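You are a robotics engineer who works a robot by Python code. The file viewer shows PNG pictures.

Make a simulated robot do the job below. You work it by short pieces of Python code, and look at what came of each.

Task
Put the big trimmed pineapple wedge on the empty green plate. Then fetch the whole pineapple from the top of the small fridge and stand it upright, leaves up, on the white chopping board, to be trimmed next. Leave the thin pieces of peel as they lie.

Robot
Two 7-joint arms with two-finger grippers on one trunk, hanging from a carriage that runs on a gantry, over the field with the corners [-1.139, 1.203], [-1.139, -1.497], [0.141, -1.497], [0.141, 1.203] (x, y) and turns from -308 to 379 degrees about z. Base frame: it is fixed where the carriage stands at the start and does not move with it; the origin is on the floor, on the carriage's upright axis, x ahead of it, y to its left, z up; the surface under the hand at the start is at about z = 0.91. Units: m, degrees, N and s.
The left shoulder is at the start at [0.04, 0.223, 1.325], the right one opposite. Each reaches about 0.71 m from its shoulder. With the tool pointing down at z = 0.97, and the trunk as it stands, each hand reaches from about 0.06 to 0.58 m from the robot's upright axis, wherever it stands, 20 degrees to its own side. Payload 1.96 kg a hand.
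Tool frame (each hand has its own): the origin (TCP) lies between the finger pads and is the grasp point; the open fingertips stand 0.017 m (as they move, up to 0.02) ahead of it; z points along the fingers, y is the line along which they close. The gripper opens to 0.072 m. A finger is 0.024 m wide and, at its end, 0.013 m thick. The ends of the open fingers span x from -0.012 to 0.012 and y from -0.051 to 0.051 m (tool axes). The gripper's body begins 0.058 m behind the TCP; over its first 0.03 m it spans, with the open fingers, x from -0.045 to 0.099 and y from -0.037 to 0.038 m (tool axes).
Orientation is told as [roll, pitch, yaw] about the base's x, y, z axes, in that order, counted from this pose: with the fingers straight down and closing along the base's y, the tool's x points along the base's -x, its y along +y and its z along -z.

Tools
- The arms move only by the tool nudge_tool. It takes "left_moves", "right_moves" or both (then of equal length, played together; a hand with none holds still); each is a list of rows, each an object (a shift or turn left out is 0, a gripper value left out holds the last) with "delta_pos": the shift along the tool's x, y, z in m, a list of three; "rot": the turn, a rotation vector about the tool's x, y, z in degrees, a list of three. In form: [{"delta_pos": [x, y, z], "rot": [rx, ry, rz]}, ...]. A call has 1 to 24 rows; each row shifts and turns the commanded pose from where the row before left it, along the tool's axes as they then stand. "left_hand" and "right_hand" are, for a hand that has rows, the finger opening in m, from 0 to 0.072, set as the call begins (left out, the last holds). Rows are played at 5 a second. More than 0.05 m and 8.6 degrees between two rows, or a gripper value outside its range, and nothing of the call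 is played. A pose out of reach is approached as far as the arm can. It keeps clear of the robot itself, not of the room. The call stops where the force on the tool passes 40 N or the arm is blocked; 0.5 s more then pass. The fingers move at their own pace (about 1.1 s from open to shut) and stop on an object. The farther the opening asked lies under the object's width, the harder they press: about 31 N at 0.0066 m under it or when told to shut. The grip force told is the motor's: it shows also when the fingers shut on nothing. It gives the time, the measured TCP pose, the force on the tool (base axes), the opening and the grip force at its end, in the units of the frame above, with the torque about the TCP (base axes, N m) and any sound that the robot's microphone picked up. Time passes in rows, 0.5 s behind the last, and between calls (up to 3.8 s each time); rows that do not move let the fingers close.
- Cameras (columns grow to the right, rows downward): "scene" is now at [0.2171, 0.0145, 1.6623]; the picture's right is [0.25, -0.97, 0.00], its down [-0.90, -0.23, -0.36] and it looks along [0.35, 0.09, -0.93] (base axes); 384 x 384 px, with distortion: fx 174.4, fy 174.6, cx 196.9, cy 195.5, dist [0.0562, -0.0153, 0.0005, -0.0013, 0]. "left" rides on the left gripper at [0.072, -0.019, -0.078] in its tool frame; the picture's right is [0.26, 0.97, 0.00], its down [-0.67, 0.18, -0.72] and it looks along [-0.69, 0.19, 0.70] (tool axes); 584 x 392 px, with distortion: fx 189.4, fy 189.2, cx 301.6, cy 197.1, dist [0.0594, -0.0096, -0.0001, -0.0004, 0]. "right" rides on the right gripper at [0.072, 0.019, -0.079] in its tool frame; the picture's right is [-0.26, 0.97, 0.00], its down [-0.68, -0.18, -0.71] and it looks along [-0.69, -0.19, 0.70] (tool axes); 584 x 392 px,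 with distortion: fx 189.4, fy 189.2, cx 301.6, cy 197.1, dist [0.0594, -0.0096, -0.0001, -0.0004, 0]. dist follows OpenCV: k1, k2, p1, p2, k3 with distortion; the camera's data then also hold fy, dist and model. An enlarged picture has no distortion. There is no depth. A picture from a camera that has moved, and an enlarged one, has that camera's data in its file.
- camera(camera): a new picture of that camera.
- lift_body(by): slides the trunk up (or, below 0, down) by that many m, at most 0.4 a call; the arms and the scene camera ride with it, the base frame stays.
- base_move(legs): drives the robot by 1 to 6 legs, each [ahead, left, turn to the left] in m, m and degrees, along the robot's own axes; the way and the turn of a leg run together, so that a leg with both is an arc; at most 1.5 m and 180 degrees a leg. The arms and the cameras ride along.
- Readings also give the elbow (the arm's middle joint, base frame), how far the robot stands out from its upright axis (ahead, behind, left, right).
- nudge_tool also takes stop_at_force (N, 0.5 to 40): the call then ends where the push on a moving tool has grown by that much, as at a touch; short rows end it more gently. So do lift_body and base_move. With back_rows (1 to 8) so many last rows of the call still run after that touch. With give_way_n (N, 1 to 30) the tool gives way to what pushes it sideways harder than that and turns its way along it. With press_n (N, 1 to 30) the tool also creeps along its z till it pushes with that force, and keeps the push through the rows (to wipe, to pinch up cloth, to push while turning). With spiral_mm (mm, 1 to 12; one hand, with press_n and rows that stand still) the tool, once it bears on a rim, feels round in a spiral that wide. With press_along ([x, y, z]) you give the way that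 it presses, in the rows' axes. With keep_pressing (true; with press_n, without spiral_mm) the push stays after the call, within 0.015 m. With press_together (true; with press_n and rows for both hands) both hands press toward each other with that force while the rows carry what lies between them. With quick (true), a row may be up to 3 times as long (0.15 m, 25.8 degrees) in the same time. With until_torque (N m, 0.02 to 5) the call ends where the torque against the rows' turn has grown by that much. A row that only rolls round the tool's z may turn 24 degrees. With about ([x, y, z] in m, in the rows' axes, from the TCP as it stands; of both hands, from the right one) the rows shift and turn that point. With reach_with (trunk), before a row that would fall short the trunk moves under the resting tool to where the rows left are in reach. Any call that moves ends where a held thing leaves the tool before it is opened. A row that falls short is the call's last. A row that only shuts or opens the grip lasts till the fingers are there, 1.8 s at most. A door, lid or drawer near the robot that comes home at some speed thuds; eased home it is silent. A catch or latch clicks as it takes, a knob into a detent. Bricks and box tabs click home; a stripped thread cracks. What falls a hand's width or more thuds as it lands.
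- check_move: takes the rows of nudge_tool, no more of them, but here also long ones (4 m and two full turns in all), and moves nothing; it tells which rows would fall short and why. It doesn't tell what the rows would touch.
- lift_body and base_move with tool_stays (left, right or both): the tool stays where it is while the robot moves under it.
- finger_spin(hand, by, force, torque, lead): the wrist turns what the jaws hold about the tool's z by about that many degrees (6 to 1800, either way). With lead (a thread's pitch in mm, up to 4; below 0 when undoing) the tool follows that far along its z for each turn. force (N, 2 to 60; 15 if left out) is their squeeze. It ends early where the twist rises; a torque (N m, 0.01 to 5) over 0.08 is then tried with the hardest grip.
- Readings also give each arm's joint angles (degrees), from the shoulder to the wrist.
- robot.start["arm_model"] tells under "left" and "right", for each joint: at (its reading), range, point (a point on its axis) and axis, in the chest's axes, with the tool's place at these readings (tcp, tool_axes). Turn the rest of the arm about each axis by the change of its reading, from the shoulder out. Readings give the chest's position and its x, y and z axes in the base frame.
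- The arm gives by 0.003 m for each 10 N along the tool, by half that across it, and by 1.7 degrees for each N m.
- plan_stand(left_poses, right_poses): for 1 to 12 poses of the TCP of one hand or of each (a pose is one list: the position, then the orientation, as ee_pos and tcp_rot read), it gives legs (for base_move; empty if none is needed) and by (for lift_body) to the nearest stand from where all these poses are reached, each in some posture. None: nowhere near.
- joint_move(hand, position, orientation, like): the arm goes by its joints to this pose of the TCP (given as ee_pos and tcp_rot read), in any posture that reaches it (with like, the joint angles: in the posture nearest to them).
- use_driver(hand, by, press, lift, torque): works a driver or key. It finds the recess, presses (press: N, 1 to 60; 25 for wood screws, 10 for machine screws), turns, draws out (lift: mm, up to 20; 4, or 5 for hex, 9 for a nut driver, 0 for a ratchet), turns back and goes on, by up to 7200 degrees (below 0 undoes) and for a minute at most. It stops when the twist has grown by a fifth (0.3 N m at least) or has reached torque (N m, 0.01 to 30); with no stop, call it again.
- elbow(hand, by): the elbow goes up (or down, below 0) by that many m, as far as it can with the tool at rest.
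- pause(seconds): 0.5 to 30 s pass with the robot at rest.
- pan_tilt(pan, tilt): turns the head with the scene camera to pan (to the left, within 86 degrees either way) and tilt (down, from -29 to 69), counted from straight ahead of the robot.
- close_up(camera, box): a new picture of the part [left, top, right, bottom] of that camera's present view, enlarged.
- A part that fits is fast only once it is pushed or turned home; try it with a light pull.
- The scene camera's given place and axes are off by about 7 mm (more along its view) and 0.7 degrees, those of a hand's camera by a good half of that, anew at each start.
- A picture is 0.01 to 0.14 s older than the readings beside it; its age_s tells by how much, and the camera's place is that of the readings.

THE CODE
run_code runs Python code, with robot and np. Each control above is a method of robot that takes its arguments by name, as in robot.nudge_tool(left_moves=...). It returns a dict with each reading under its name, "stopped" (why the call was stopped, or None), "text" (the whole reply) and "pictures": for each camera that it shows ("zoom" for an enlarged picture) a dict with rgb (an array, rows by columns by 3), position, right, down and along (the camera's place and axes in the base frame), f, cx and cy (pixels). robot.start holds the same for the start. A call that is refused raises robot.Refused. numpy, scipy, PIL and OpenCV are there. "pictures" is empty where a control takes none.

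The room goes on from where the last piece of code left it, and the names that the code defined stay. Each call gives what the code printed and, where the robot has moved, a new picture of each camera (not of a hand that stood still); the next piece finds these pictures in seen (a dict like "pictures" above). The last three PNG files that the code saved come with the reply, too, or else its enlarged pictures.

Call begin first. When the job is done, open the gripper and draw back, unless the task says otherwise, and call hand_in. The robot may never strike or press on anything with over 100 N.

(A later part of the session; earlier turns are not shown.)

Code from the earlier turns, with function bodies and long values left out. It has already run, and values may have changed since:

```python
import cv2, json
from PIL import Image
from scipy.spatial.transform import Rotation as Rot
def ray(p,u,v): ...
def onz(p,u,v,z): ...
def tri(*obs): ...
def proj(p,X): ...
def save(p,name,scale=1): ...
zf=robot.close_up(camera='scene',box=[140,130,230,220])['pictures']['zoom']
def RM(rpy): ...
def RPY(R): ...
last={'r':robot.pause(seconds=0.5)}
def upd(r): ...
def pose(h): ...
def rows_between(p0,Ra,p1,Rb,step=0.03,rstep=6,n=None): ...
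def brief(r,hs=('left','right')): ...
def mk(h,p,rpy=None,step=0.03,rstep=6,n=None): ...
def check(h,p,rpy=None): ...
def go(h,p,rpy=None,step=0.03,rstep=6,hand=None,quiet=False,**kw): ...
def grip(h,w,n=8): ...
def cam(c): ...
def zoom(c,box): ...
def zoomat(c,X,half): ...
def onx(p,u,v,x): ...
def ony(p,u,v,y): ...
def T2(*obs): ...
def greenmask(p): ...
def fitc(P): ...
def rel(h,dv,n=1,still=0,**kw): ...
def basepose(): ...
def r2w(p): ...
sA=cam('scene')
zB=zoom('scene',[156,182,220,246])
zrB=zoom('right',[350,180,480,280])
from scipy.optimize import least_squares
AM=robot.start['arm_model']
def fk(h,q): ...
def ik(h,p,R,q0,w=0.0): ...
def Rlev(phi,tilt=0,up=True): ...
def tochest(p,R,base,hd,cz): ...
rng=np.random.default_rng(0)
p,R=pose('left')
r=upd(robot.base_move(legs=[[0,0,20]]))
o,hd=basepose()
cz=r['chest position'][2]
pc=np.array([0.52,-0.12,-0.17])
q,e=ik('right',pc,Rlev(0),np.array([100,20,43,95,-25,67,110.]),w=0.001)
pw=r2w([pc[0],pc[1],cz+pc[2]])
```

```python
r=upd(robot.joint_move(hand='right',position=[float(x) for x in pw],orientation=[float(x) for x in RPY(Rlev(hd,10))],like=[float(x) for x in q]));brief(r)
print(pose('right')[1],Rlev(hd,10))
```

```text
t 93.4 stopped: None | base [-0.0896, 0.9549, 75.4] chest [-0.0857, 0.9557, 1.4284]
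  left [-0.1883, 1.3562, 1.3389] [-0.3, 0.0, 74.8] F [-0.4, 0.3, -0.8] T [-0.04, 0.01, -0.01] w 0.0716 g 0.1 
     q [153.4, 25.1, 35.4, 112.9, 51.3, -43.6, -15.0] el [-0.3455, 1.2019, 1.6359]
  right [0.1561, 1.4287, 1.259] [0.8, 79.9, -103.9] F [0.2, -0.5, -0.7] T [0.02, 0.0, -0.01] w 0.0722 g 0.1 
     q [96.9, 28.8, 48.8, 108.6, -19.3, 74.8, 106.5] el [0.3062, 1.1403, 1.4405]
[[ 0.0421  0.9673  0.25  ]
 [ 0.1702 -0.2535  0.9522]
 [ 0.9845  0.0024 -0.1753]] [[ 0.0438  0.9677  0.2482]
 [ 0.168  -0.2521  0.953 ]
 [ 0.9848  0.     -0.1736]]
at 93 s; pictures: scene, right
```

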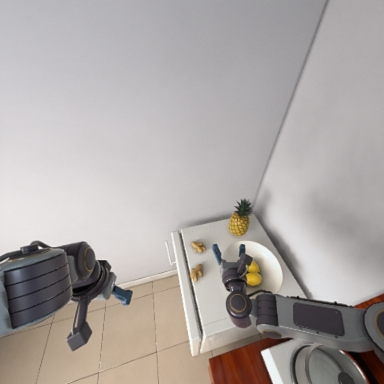

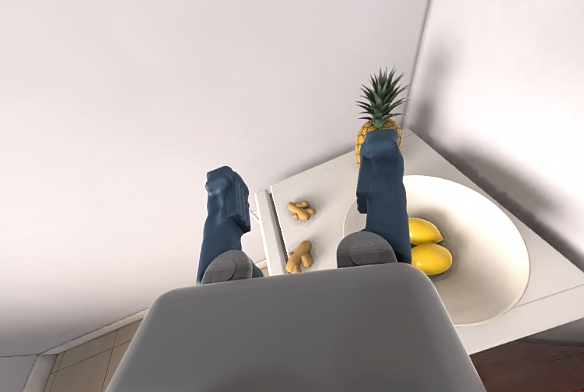

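```python
import warnings;warnings.filterwarnings('ignore')
rC=cam('right')
def tri2d(*obs):
    A=np.zeros((2,2));b=np.zeros(2)
    for p,u,v in obs:
        o,d=ray(p,u,v);d=d[:2]/np.linalg.norm(d[:2]);M=np.eye(2)-np.outer(d,d);A+=M;b+=M@o[:2]
    return np.linalg.solve(A,b)
print('room corner',tri2d((rC,419,62),(sA,482/2.5,300/2.5),(zf,569/2,100/2)))
PA=np.array([0.398,1.747,1.03])
def bmove(x,y,hdg,**kw):
    o,h=basepose();dv=Rot.from_euler('z',-h,degrees=True).apply([x-o[0],y-o[1],0])
    legs=[]
    if np.hypot(dv[0],dv[1])>0.002: legs.append([float(dv[0]),float(dv[1]),0])
    if abs(hdg-h)>0.5: legs.append([0,0,float(hdg-h)])
    r=upd(robot.base_move(legs=legs,**kw));brief(r);return r
r=bmove(-0.03,1.12,75.4)
r=upd(robot.lift_body(by=-0.1));brief(r)
r=go('right',[0.22,1.62,1.12],Rlev(40,5))
zc1=zoomat('right',[0.398,1.747,1.02],110);save(zc1,'a.png',2)
```

```text
room corner [0.5988 1.8939]
t 95.1 stopped: None | base [-0.0217, 1.1279, 75.1] chest [-0.0228, 1.1227, 1.4292]
  left [-0.1262, 1.5221, 1.3399] [-0.3, 0.0, 74.8] F [-0.1, -1.1, -0.9] T [0.03, -0.04, 0.02] w 0.0716 g 0.0 
     q [153.4, 25.1, 35.4, 112.9, 51.3, -43.6, -15.0] el [-0.2861, 1.3668, 1.6332]
  right [0.2196, 1.5947, 1.2583] [1.1, 80.0, -103.7] F [-0.7, 0.2, 0.8] T [0.02, -0.03, 0.0] w 0.0722 g 0.1 
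     q [96.9, 28.7, 48.7, 108.6, -19.3, 75.0, 106.5] el [0.3675, 1.3068, 1.4395]
t 97.0 stopped: None | base [-0.0203, 1.1218, 74.9] chest [-0.0234, 1.1223, 1.3282]
  left [-0.1254, 1.523, 1.2398] [-0.3, -0.1, 74.8] F [-0.1, 0.4, -0.8] T [-0.03, -0.02, 0.0] w 0.0716 g 0.1 
     q [153.4, 25.0, 35.4, 112.8, 51.4, -43.7, -15.0] el [-0.2864, 1.3665, 1.535]
  right [0.2187, 1.595, 1.158] [1.2, 79.9, -103.6] F [-0.2, 0.0, -0.4] T [0.02, 0.02, -0.02] w 0.0722 g 0.2 
     q [97.1, 28.7, 48.8, 108.7, -18.5, 75.0, 107.2] el [0.3666, 1.3091, 1.3393]
t 98.9 stopped: None | base [-0.0203, 1.1218, 74.9] chest [-0.0233, 1.1223, 1.3282]
  right [0.22, 1.6185, 1.1201] [-0.5, 85.2, -140.5] F [0.1, 1.0, 0.4] T [-0.03, 0.02, 0.01] w 0.0722 g 0.0 
     q [74.7, 7.3, 67.1, 72.6, -15.9, 101.9, 103.4] el [0.2762, 1.3437, 1.2461]
   ["right joints allow a turn about the tool's z of: [130.0, -360.0]"]
at 99 s; pictures: scene, right, left, a.png
```

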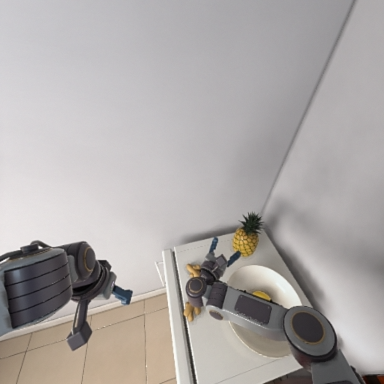

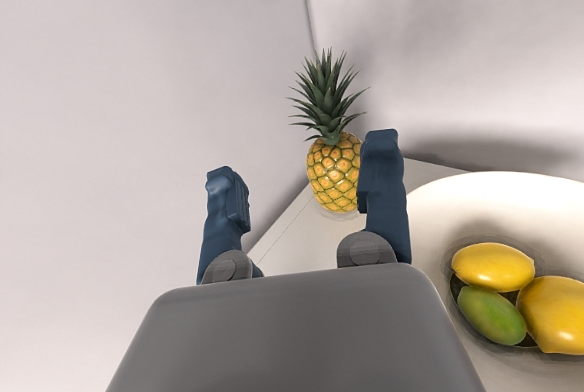

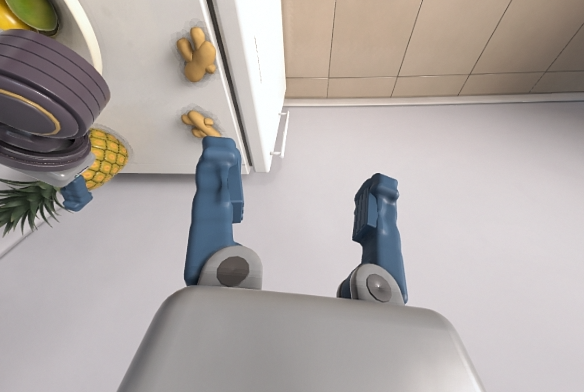

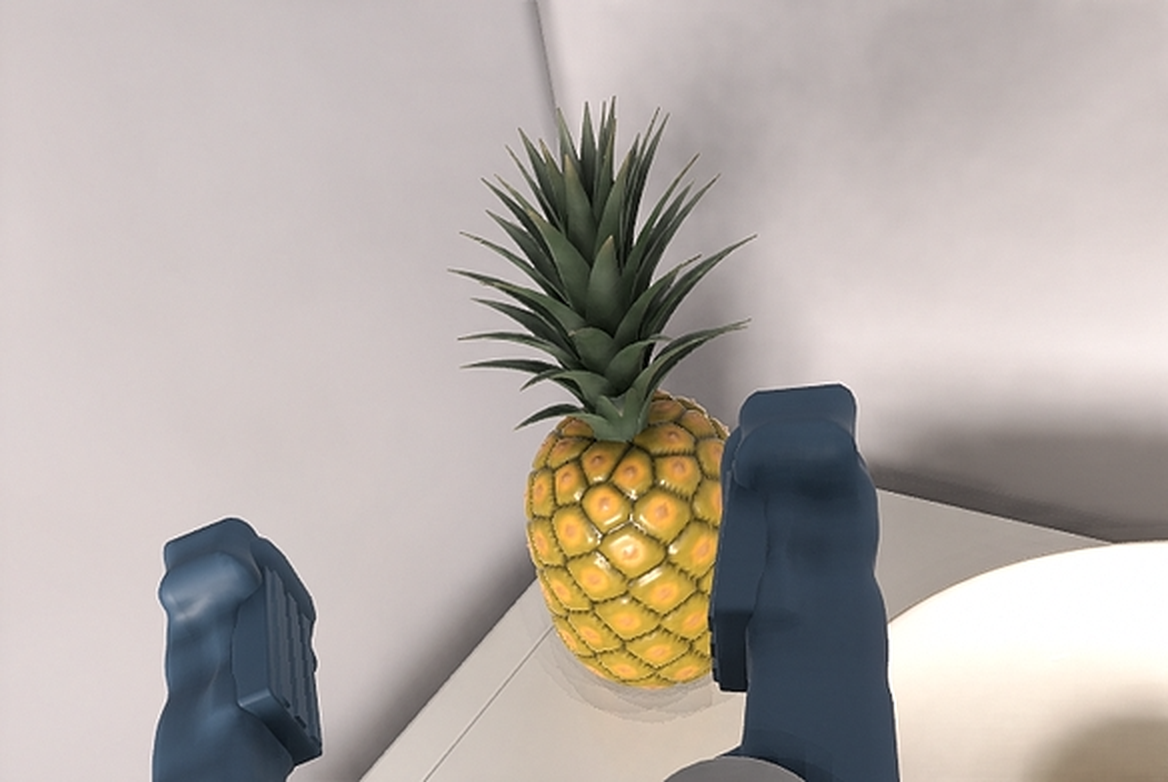

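```python
r=go('right',[0.235,1.53,1.12],Rlev(75,5))
print(r['stands out'])
if r['right_elbow'][0]+0.12<0.51:
    r=bmove(0.10,1.19,74.9)
    zc2=zoomat('right',[0.398,1.747,1.02],110);save(zc2,'a.png',2)
```

```text
t 100.6 stopped: None | base [-0.0203, 1.1218, 74.9] chest [-0.0233, 1.1223, 1.3281]
  right [0.2352, 1.5317, 1.1206] [-2.3, 84.9, -107.3] F [0.6, 0.4, 0.0] T [-0.03, 0.0, 0.01] w 0.0722 g 0.1 
     q [109.6, 5.1, 13.5, 117.3, -23.7, 92.4, 142.2] el [0.285, 1.3475, 1.3914]
   ["right joints allow a turn about the tool's z of: [60.0, -360.0]"]
[0.481, 0.094, 0.387, 0.292]
t 102.1 stopped: None | base [0.0947, 1.1883, 75.3] chest [0.0958, 1.1882, 1.3267]
  left [-0.0082, 1.5901, 1.2387] [-0.4, 0.0, 74.9] F [0.5, -0.2, 0.9] T [-0.01, 0.0, -0.02] w 0.0716 g 0.2 
     q [153.4, 25.0, 35.4, 112.8, 51.3, -43.7, -15.0] el [-0.1724, 1.4308, 1.537]
  right [0.3543, 1.5972, 1.1217] [-1.8, 84.8, -106.7] F [0.8, 1.0, 0.1] T [0.0, 0.0, -0.02] w 0.0722 g 0.0 
     q [109.5, 5.3, 13.7, 117.4, -23.6, 92.4, 141.9] el [0.4036, 1.4114, 1.3879]
at 102 s; pictures: scene, right, left, a.png
```

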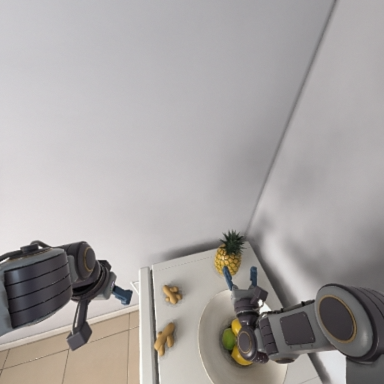

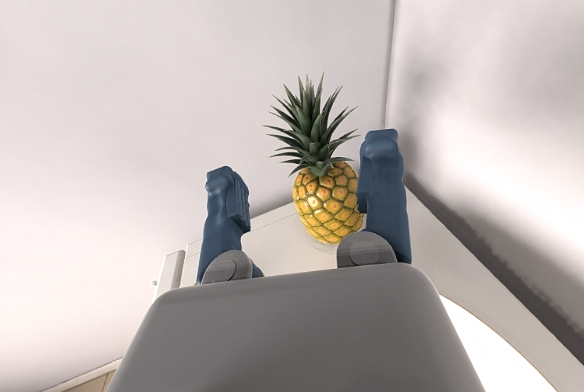

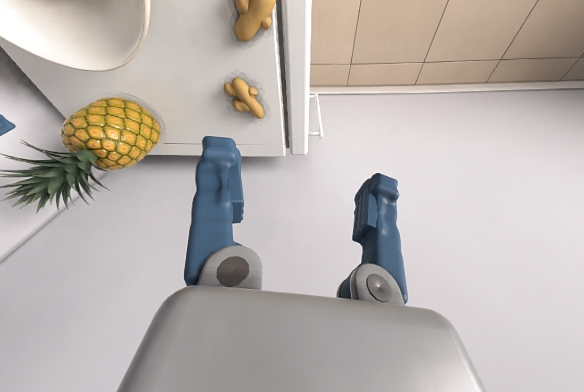

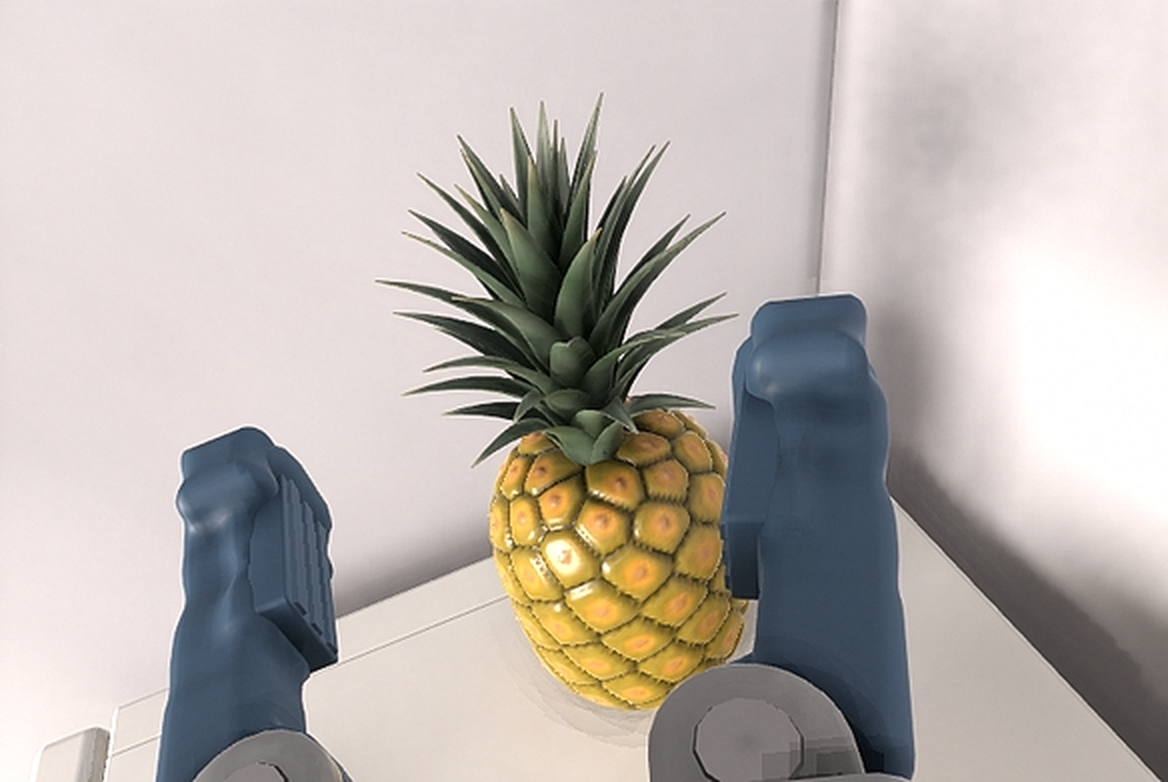

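```python
Rl=Rlev(-8,50,up=False)
check('left',[0.08,1.71,1.10],Rl)
r=go('left',[0.08,1.71,1.10],Rl)
zc3=zoomat('left',[0.398,1.747,1.0],75);save(zc3,'a.png',2)
```

```text
every row is in reach
t 105.9 stopped: None | base [0.095, 1.1885, 75.3] chest [0.096, 1.1884, 1.3267]
  left [0.0812, 1.711, 1.0996] [0.0, -39.8, -8.1] F [-0.1, 0.3, 1.3] T [-0.01, 0.01, -0.03] w 0.0716 g 0.2 
     q [110.7, 27.4, 29.8, 75.1, -3.1, -42.9, -94.0] el [-0.1529, 1.5369, 1.3867]
   ["left joints allow a turn about the tool's z of: [130.0, -320.0]"]
at 106 s; pictures: scene, left, a.png
```

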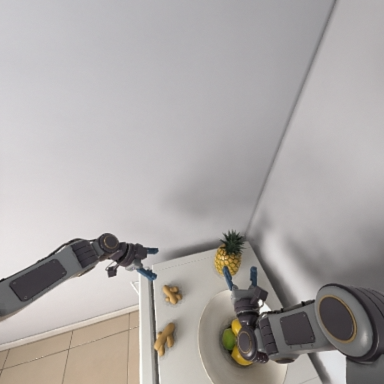

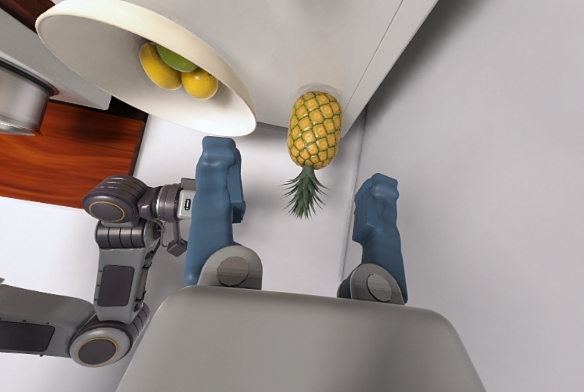

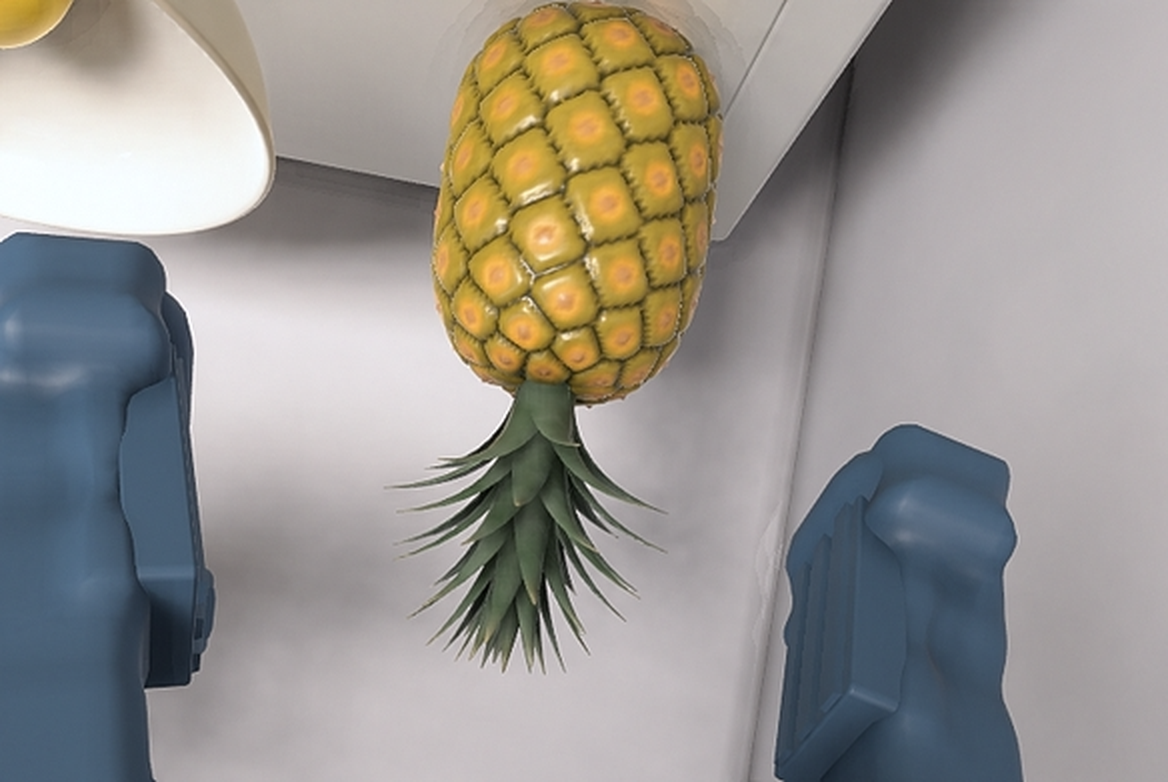

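```python
print('neck',T2((zc1,618,425),(zc2,590,437),(zc3,545,385)))
print('mid',T2((zc1,606,330),(zc2,570,330),(zc3,530,490)))
print('top',T2((zc1,595,120),(zc2,553,125),(zc3,510,660)))
def planeview(p,C,zr=(0.82,1.16),w=0.11,s=2200):
    o=p['position'];f=np.array([C[0]-o[0],C[1]-o[1],0]);f/=np.linalg.norm(f);rt=np.array([f[1],-f[0],0])
    us=np.arange(-w,w,1/s);zs_=np.arange(zr[1],zr[0],-1/s)
    U,Z=np.meshgrid(us,zs_)
    X=np.array([C[0],C[1],0])+U[...,None]*rt+Z[...,None]*np.array([0,0,1])-o
    zz=X@p['along'];x=X@p['right']/zz;y=X@p['down']/zz
    if 'dist' in p:
        k1,k2,p1,p2,k3=p['dist'];r2=x*x+y*y;sc=1+k1*r2+k2*r2*r2;x,y=x*sc,y*sc
    im=cv2.remap(np.array(p['rgb']).astype(np.uint8),(p['cx']+p['f']*x).astype(np.float32),(p['cy']+p.get('fy',p['f'])*y).astype(np.float32),cv2.INTER_CUBIC)
    im=np.ascontiguousarray(im)
    for z in np.arange(np.ceil(zr[0]*50)/50,zr[1],0.02):
        yy=int((zr[1]-z)*s);cv2.line(im,(0,yy),(im.shape[1],yy),(255,0,0),1);cv2.putText(im,'%.2f'%z,(2,yy-2),0,0.45,(200,0,0),1)
    for u in np.arange(-0.1,0.101,0.02):
        xx=int((u+w)*s);cv2.line(im,(xx,0),(xx,im.shape[0]),(0,0,255) if abs(u)<1e-6 else (0,160,255),1)
    return im
C=T2((zc1,618,425),(zc2,590,437),(zc3,545,385))[0]
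Image.fromarray(np.hstack([planeview(p,C) for p in(zc1,zc2,zc3)])).save('a.png')
```

```text
neck (array([0.3897, 1.7297, 1.0061]), [0.0006394490118537344, 0.0023502322563248765, 0.0020676287116932895])
mid (array([0.3929, 1.7312, 1.0521]), [0.002523511687973338, 0.005252372062120147, 0.002856056958851165])
top (array([0.4039, 1.7322, 1.121 ]), [0.003895380411552087, 0.0019315091149352133, 0.002488652512451598])
at 106 s; pictures: a.png
```

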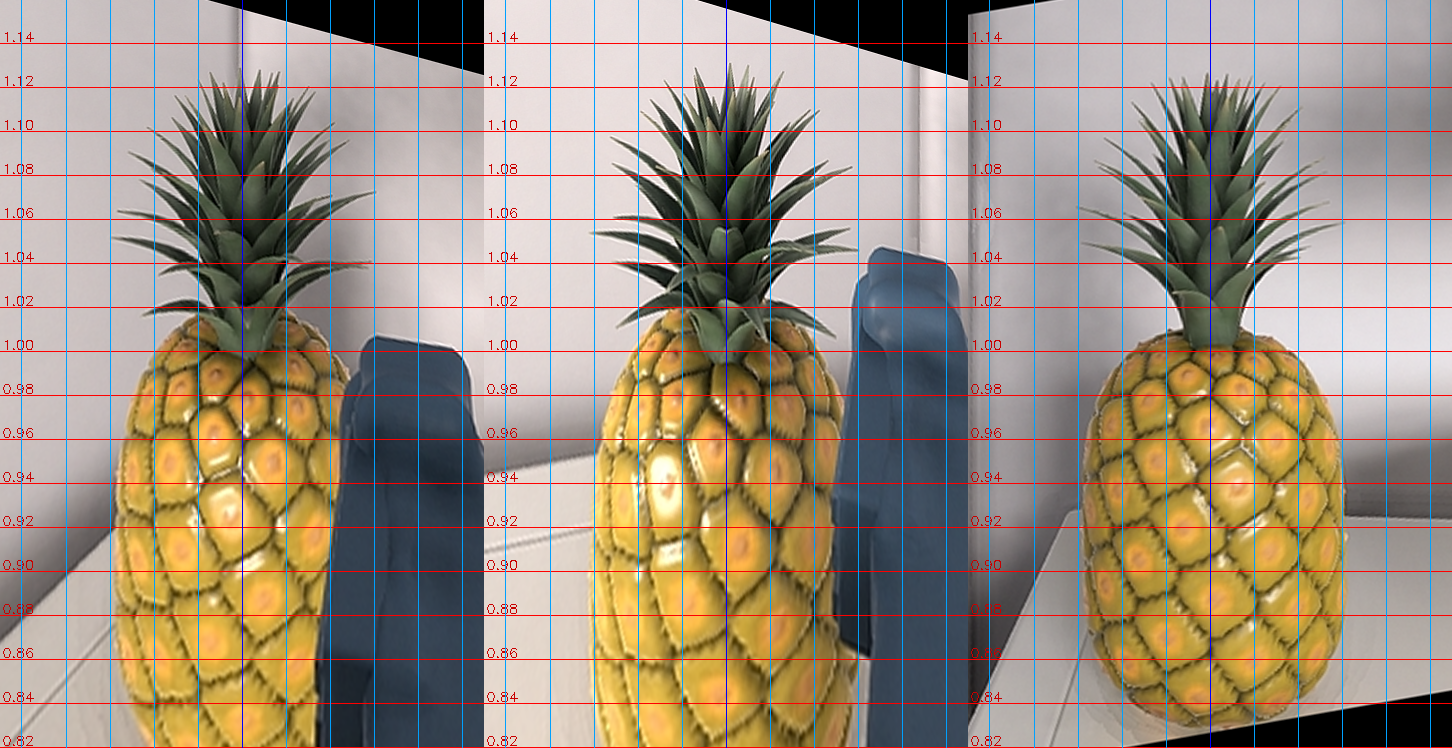

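```python
r=upd(robot.lift_body(by=-0.07,tool_stays='left'));brief(r)
N=np.array([0.390,1.730,1.021]);PH=75
a=np.array([np.cos(np.radians(PH)),np.sin(np.radians(PH)),0])
Rg=Rlev(PH,3)
check('right',N,Rg)
r=go('right',N-0.115*a+[0,0,0.003],Rg,step=0.01)
zc4=zoomat('right',N,120);save(zc4,'a.png',2)
zc5=zoomat('left',N-0.08*a,110)
Image.fromarray(planeview(zc5,N-0.08*a,w=0.2,zr=(0.85,1.18))).save('b.png')
```

```text
t 107.8 stopped: None | base [0.095, 1.1885, 75.3] chest [0.0972, 1.1902, 1.2595]
  left [0.0811, 1.7114, 1.0992] [0.1, -39.8, -8.0] F [-0.8, 0.4, 0.0] T [0.01, -0.01, -0.01] w 0.0716 g 0.2 
     q [120.6, 29.1, 31.3, 78.7, 2.0, -47.6, -91.7] el [-0.1613, 1.5212, 1.3576]
  right [0.3549, 1.5981, 1.051] [-1.8, 84.9, -106.7] F [1.1, -0.3, 0.0] T [0.05, -0.01, -0.02] w 0.0722 g 0.1 
     q [109.2, 5.0, 13.3, 117.0, -24.4, 92.5, 141.7] el [0.4015, 1.4118, 1.319]
every row is in reach
t 109.1 stopped: None | base [0.095, 1.1885, 75.3] chest [0.0972, 1.1903, 1.2595]
  right [0.3595, 1.6186, 1.0241] [-4.2, 87.1, -109.0] F [0.5, -0.4, -0.1] T [-0.01, -0.03, 0.01] w 0.0722 g 0.0 
     q [102.6, 2.7, 11.7, 107.0, -24.6, 91.4, 143.7] el [0.3939, 1.4184, 1.2894]
   ["right joints allow a turn about the tool's z of: [70.0, -360.0]"]
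at 109 s; pictures: scene, right, a.png, b.png
```

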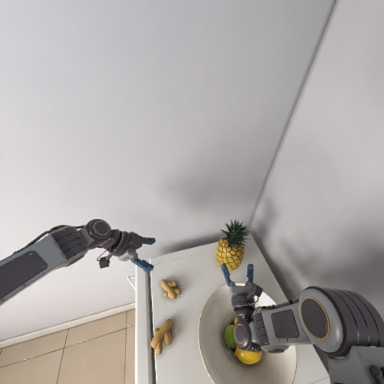

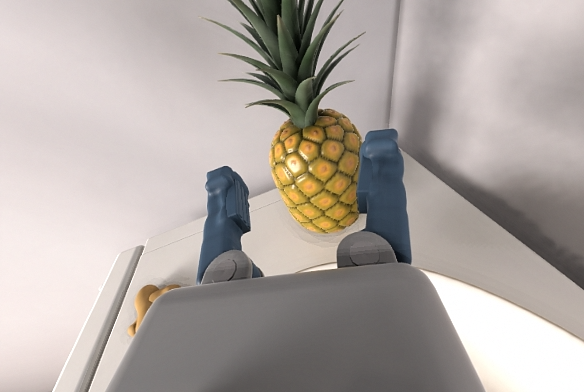

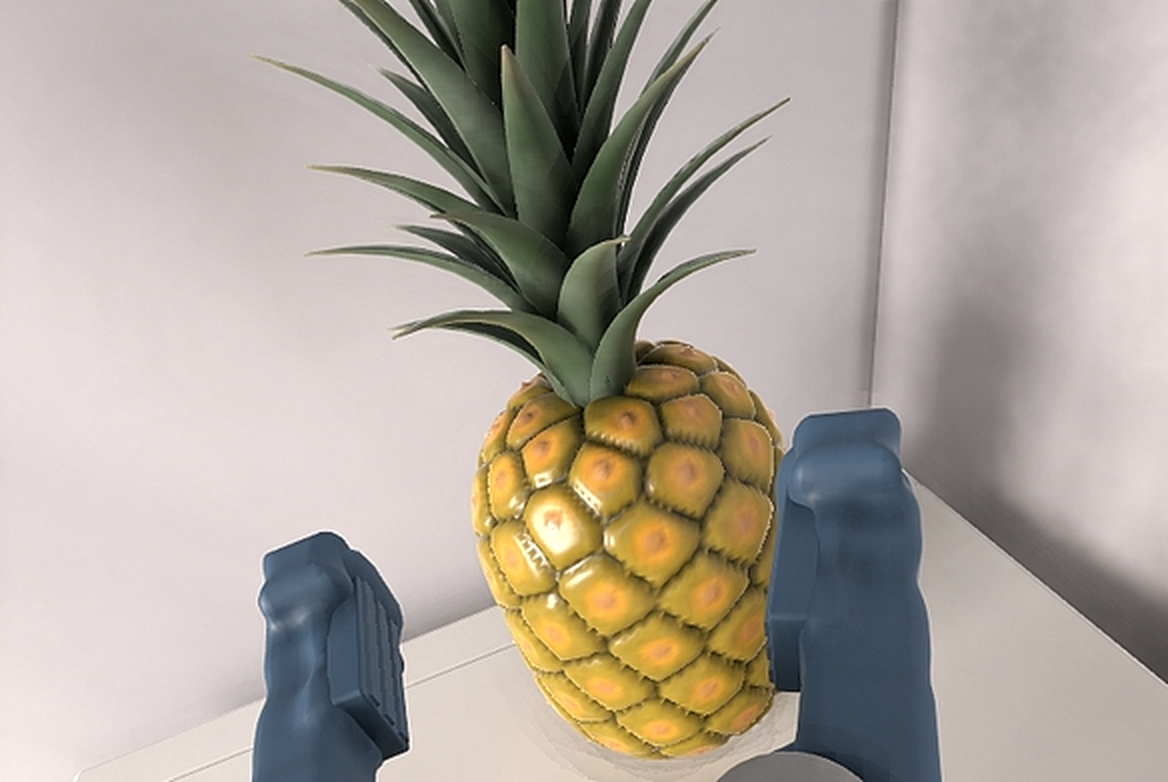

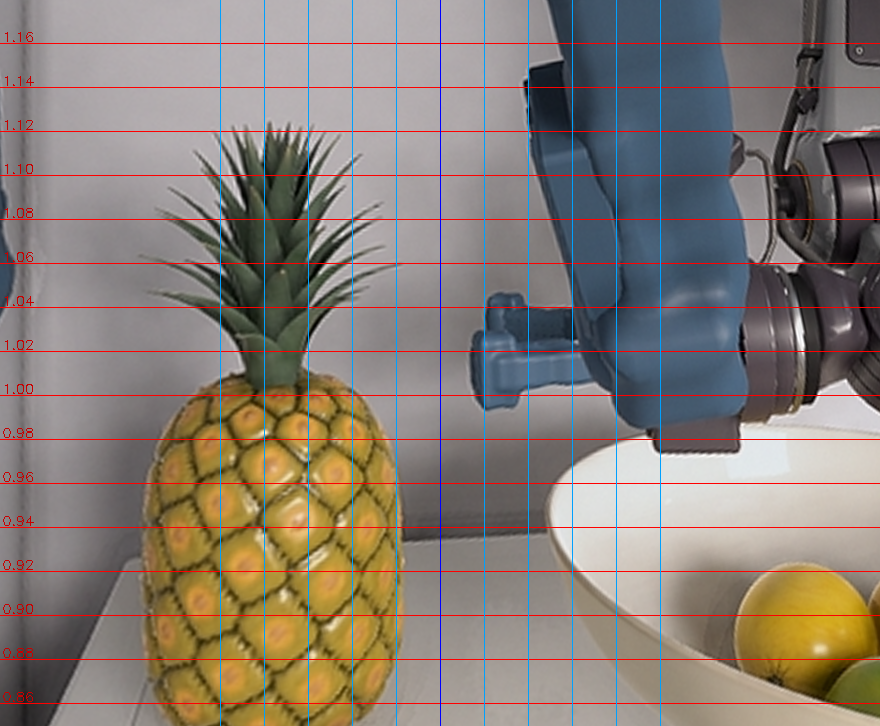

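```python
print(T2((zc1,618,425),(zc2,590,437),(zc4,597,380)))
print(T2((zc3,545,385),(zc4,597,380)))
print('leaf tip',T2((zc1,752,320),(zc2,738,316),(zc4,755,251)))
N=np.array([0.390,1.730,1.0245])
p,R=pose('right');print(R.T@(N-p))
r=go('right',N-0.075*a,Rg,step=0.004,stop_at_force=2.5)
zc6=zoom('right',[150,0,450,230]);save(zc6,'a.png',2)
zc5=zoomat('left',N-0.04*a,80)
Image.fromarray(planeview(zc5,N,w=0.15,zr=(0.85,1.18))).save('b.png')
```

```text
(array([0.3899, 1.73  , 1.0067]), [0.0010140233810638393, 0.0017451549191185038, 0.0008055524391206819])
(array([0.3896, 1.729 , 1.0052]), [0.0009552169795154472, 0.0009552169795152263])
leaf tip (array([0.4337, 1.6945, 1.0446]), [0.011283795872578902, 0.017779232943827515, 0.008871471414054562])
[0.0062 0.001  0.1153]
t 111.8 stopped: None | base [0.095, 1.1885, 75.3] chest [0.0972, 1.1903, 1.2595]
  right [0.3722, 1.6572, 1.023] [6.1, 87.1, -98.9] F [-0.3, -0.2, 0.0] T [-0.03, -0.04, 0.01] w 0.0722 g 0.1 
     q [100.0, 7.1, 16.2, 97.2, -22.8, 82.2, 139.7] el [0.4135, 1.4162, 1.2811]
   ["right joints allow a turn about the tool's z of: [160.0, -360.0]"]
at 112 s; pictures: scene, right, a.png, b.png
```

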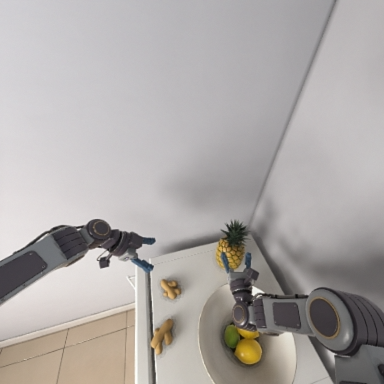

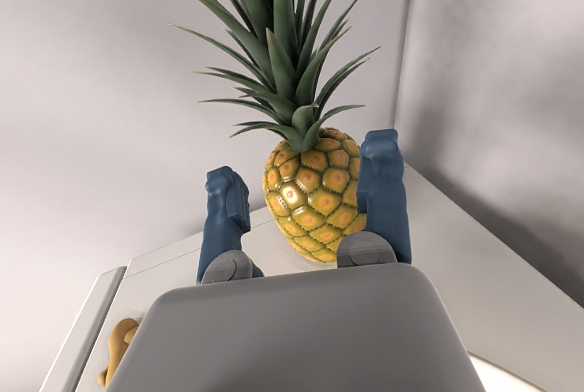

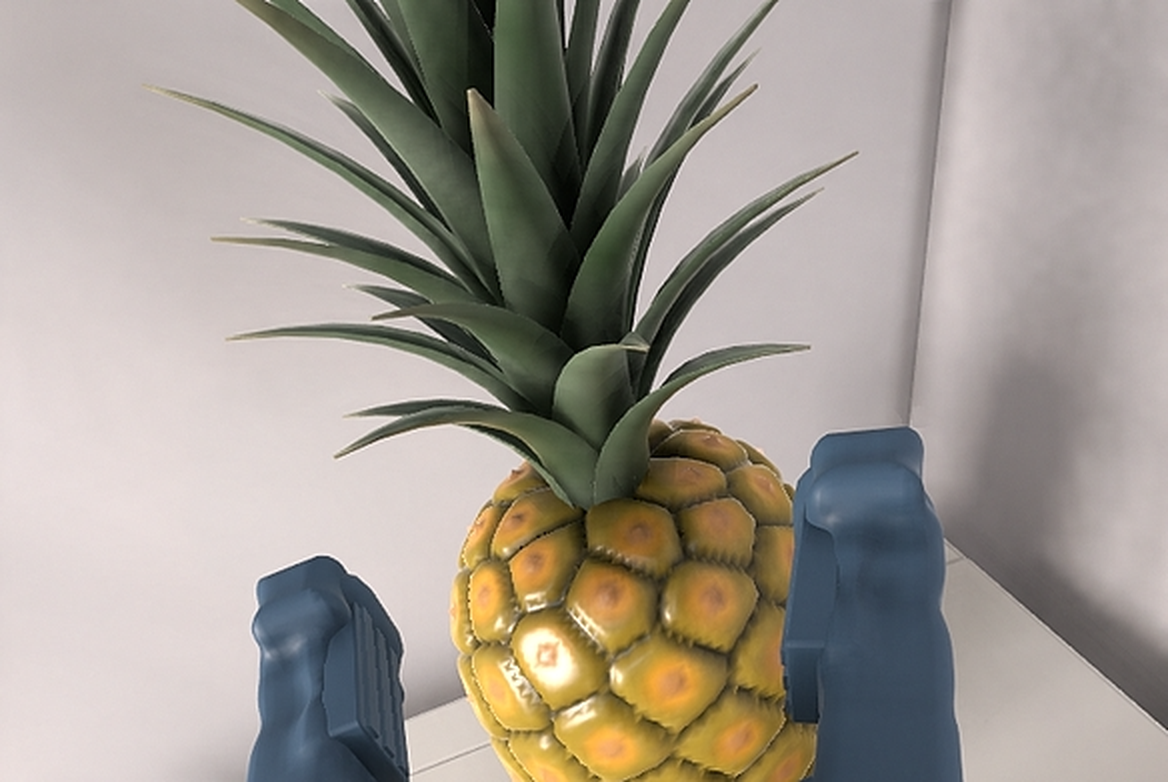

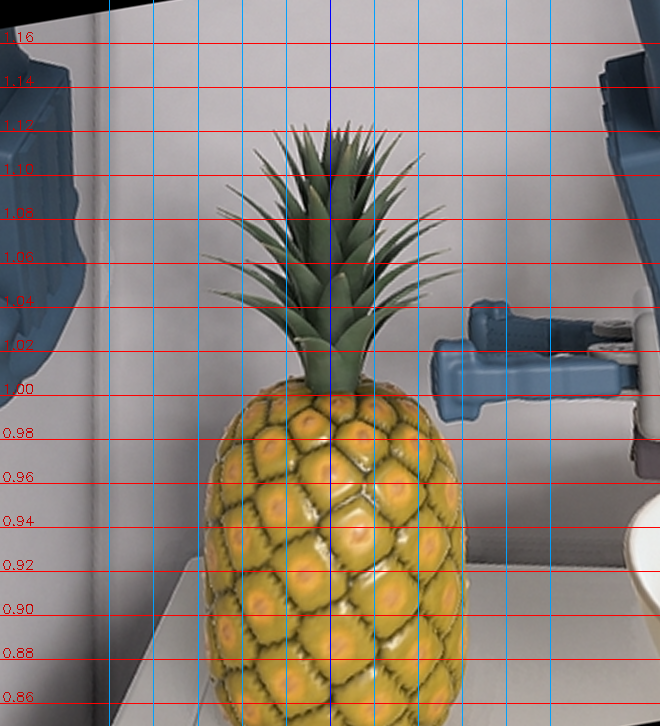

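```python
def sideshift(ref,new,box):
    # pixel shift of a patch (in metric plane view), mm
    g=lambda im:cv2.cvtColor(im,cv2.COLOR_RGB2GRAY).astype(np.float32)
    x0,y0,x1,y1=box
    res=cv2.matchTemplate(g(new)[y0-25:y1+25,x0-25:x1+25],g(ref)[y0:y1,x0:x1],cv2.TM_CCOEFF_NORMED)
    _,mx,_,loc=cv2.minMaxLoc(res);return (loc[0]-25,loc[1]-25,round(mx,2))
BOX=[225,110,385,218]
ref=zoom('left',BOX);ref_im=np.array(ref['rgb']).astype(np.uint8)
u,v=proj(ref,[0.39,1.735,0.95]).astype(int);u2,v2=proj(ref,[0.39,1.735,1.09]).astype(int)
print(u,v,u2,v2,ref_im.shape)
N=np.array([0.390,1.730,1.0235])
for s in (0.06,0.048,0.036,0.024,0.012,0.0):
    r=go('right',N-s*a,Rg,step=0.003,stop_at_force=2.5,quiet=True)
    new=zoom('left',BOX);im=np.array(new['rgb']).astype(np.uint8)
    sh=sideshift(ref_im,im,(u-40,v-40,u+40,v+40));sh2=sideshift(ref_im,im,(u2-30,v2-25,u2+30,v2+25))
    print(s,r['right_ee_pos'],r['right_contact_force'],sh,sh2)
    if r['stopped'] or max(abs(sh[0]),abs(sh2[0]))>1: break
brief(r,('right',))
zc6=zoom('right',[150,40,450,270]);save(zc6,'a.png',2)
Image.fromarray(planeview(zoomat('left',N-0.04*a,80),N,w=0.15,zr=(0.85,1.18))).save('b.png')
```

```text
327 118 290 340 (391, 584, 3)
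0.06 [0.3735, 1.6729, 1.0235] [0.3, 0.8, 0.9] (0, 0, 1.0) (0, 0, 1.0)
0.048 [0.3785, 1.6842, 1.0244] [-0.3, 0.1, -0.2] (0, 0, 1.0) (0, 0, 1.0)
0.036 [0.38, 1.6941, 1.0234] [0.4, 0.0, -0.1] (0, 0, 1.0) (0, 0, 1.0)
0.024 [0.3844, 1.7071, 1.0243] [-0.1, 0.2, -0.4] (0, 0, 1.0) (0, 0, 1.0)
0.012 [0.3861, 1.7189, 1.0224] [0.5, -0.3, -0.9] (5, 3, 0.95) (1, 4, 0.77)
t 119.1 stopped: None | base [0.095, 1.1885, 75.3] chest [0.0972, 1.1901, 1.2595]
  right [0.3861, 1.7189, 1.0224] [7.7, 86.9, -97.6] F [0.5, -0.3, -0.9] T [0.01, 0.02, -0.02] w 0.0722 g 0.0 
     q [93.7, 10.8, 25.8, 79.8, -16.9, 68.3, 136.9] el [0.4245, 1.4132, 1.2498]
   ["right joints allow a turn about the tool's z of: [150.0, -360.0]"]
at 119 s; pictures: scene, right, a.png, b.png
```

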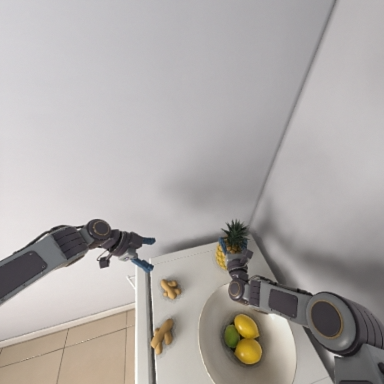

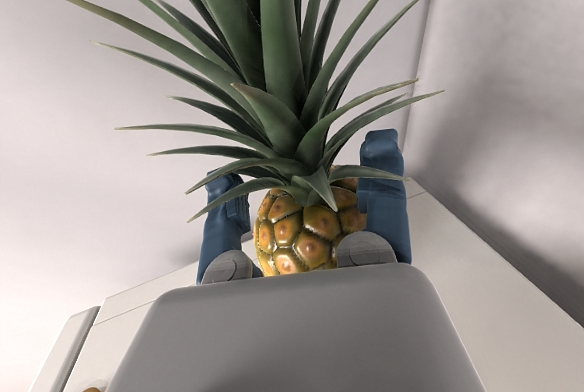

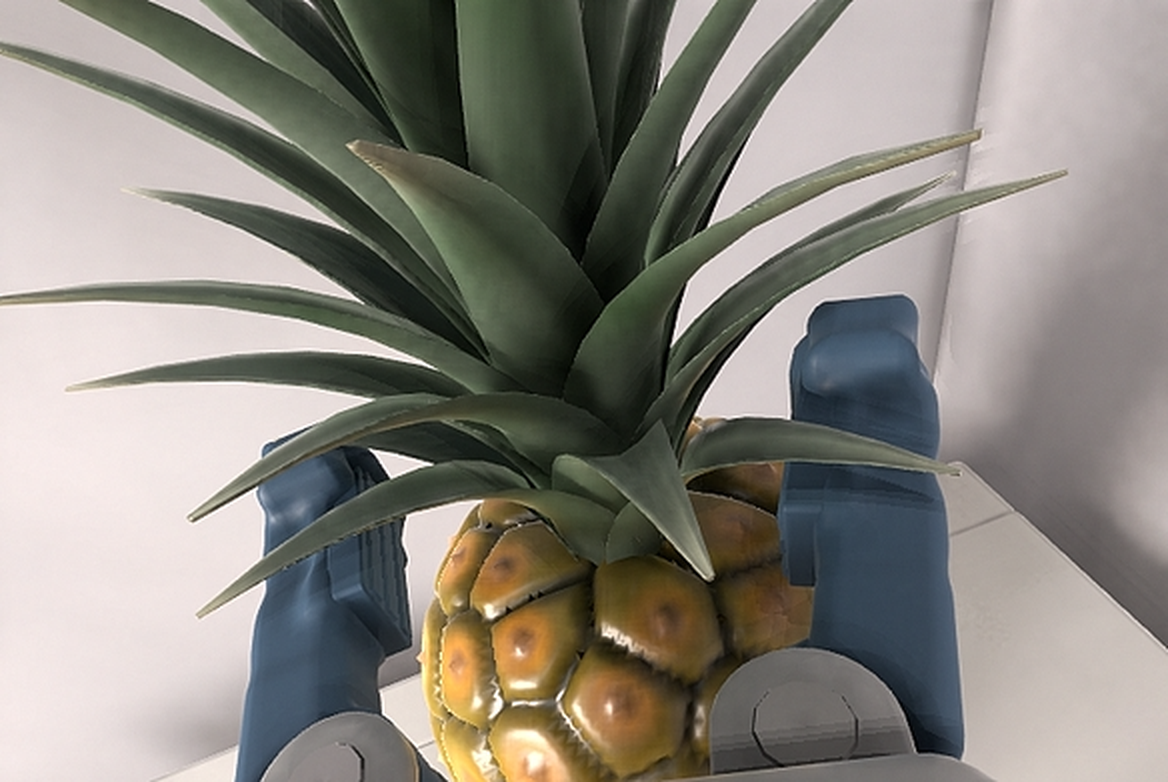

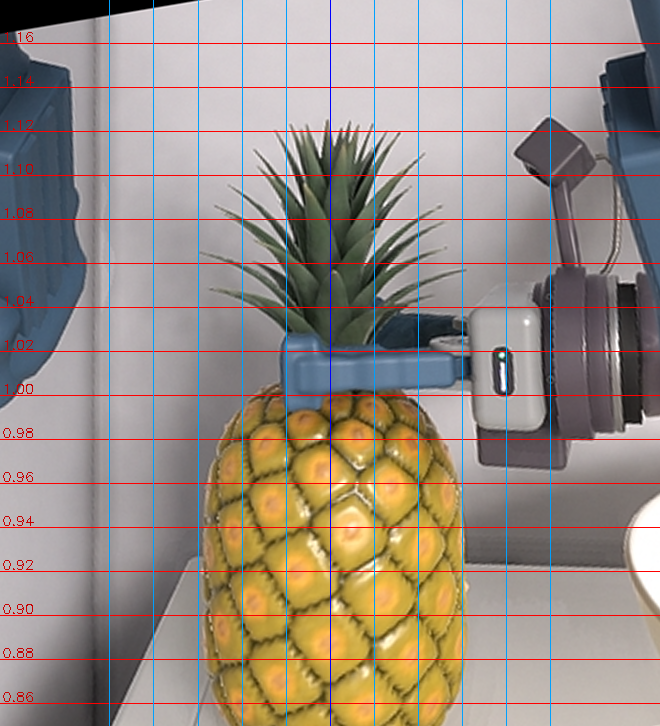

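```python
def edges(p):
    im=planeview(p,[0.39,1.73,0],w=0.12,zr=(0.85,1.14),s=4000) if False else None
ims=[]
for s in (0.008,0.004,0.0):
    r=go('right',N-s*a+[0,0,-0.001],Rg,step=0.002,stop_at_force=2.5,quiet=True)
    r=upd(robot.pause(seconds=1))
    new=zoom('left',BOX);im=np.array(new['rgb']).astype(np.uint8)
    sh=sideshift(ref_im,im,(u-40,v-40,u+40,v+40));sh2=sideshift(ref_im,im,(u2-30,v2-25,u2+30,v2+25))
    print(s,r['right_ee_pos'],r['right_contact_force'],r['right_ft_torque'],sh,sh2)
    ims.append(planeview(new,N,w=0.11,zr=(0.85,1.14)))
    if r['stopped'] or abs(sh2[0])>9: break
Image.fromarray(np.hstack(ims)).save('b.png')
zc6=zoom('right',[150,60,450,290]);save(zc6,'a.png',2)
```

```text
t 120.2 stopped: stopped in row 2 (right hand): the force on the tool changed by as much as was asked; the commanded pose now lies on the row's line, as far along as the tool got | base [0.095, 1.1886, 75.3] chest [0.0971, 1.1902, 1.2595]
  right [0.3861, 1.7184, 1.0213] [3.6, 86.7, -101.6] F [-0.5, 0.0, -3.2] T [-0.01, -0.06, 0.0] w 0.0722 g 0.1 
     q [93.6, 10.9, 26.1, 79.5, -16.9, 67.9, 136.8] el [0.4234, 1.412, 1.2551]
   ["right joints allow a turn about the tool's z of: [150.0, -360.0]", "stopped in row 2 (right hand): the force on the tool changed by as much as was asked; the commanded pose now lies on the row's line, as far along as the tool got"]
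0.008 [0.3861, 1.7184, 1.0213] [0.9, 0.7, -4.7] [0.01, -0.01, -0.03] (7, 3, 0.94) (1, 4, 0.74)
0.004 [0.3884, 1.7268, 1.0235] [-0.3, -1.1, -2.9] [-0.02, -0.07, 0.03] (15, 9, 0.92) (15, 9, 0.64)
at 124 s; pictures: scene, right, b.png, a.png
```

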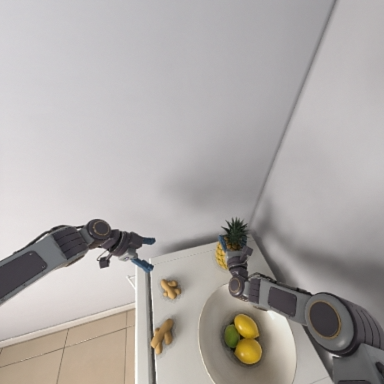

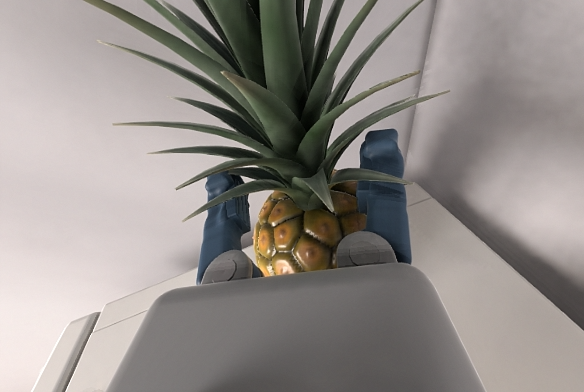

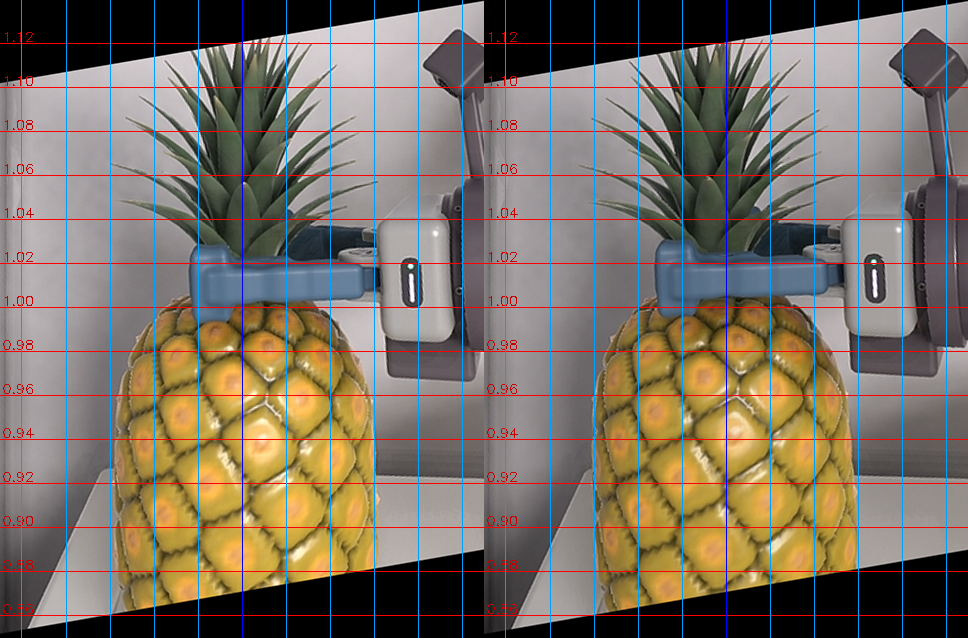

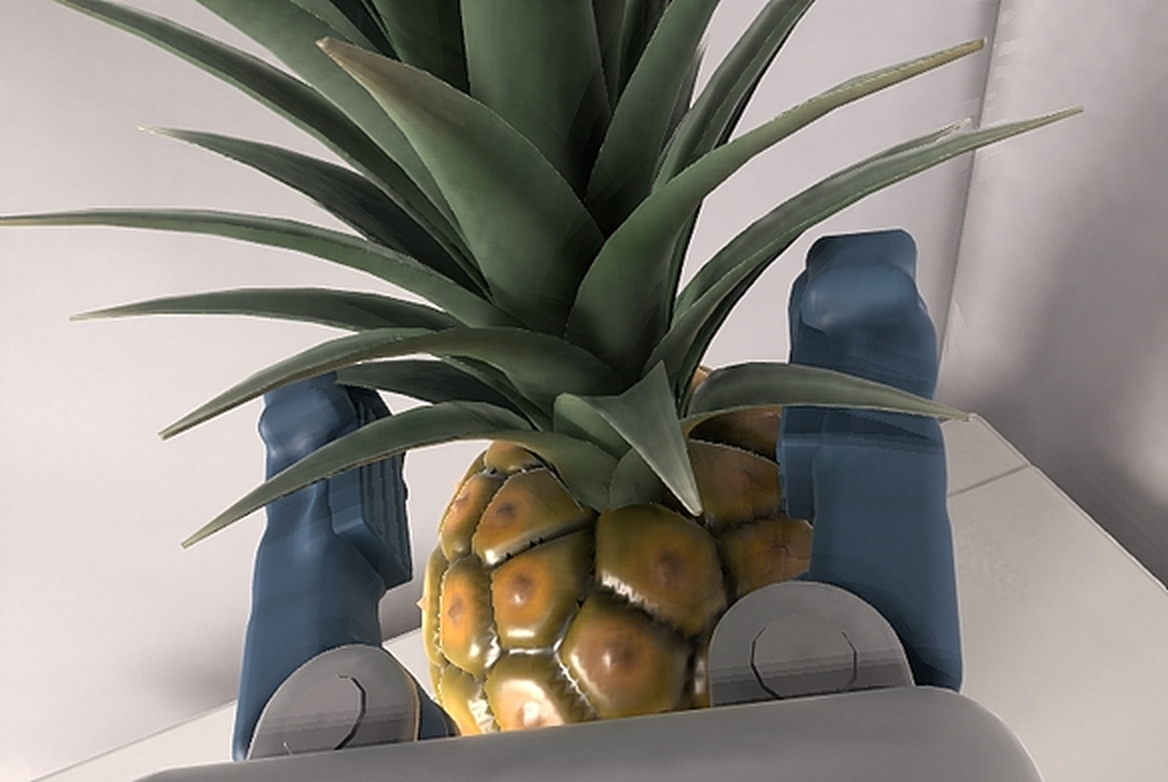

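```python
def look(tag=''):
    r=upd(robot.pause(seconds=1))
    new=zoom('left',BOX);im=np.array(new['rgb']).astype(np.uint8)
    sh=sideshift(ref_im,im,(u-40,v-40,u+40,v+40));sh2=sideshift(ref_im,im,(u2-30,v2-25,u2+30,v2+25))
    print(tag,r['right_ee_pos'],r['right_contact_force'],r['right_ft_torque'],r['right_width'],r['right_grip_force'],sh,sh2)
    return new
ims=[]
r=rel('right',-0.006*a+np.array([0,0,-0.004]),6)
ims.append(planeview(look('back'),N,w=0.11,zr=(0.85,1.14)))
r=rel('right',-0.004*a+np.array([0,0,-0.003]),4)
ims.append(planeview(look('back2'),N,w=0.11,zr=(0.85,1.14)))
Image.fromarray(np.hstack(ims)).save('b.png')
zc6=zoom('right',[150,60,450,290]);save(zc6,'a.png',2)
```

```text
back [0.3886, 1.7213, 1.0201] [0.1, 0.2, 0.5] [-0.03, -0.01, -0.01] 0.0722 0.2 (8, 1, 0.93) (2, 4, 0.7)
back2 [0.3873, 1.7186, 1.0167] [0.2, -0.3, 0.3] [0.01, -0.01, -0.01] 0.0722 0.2 (8, 1, 0.93) (2, 4, 0.7)
at 128 s; pictures: scene, right, b.png, a.png
```

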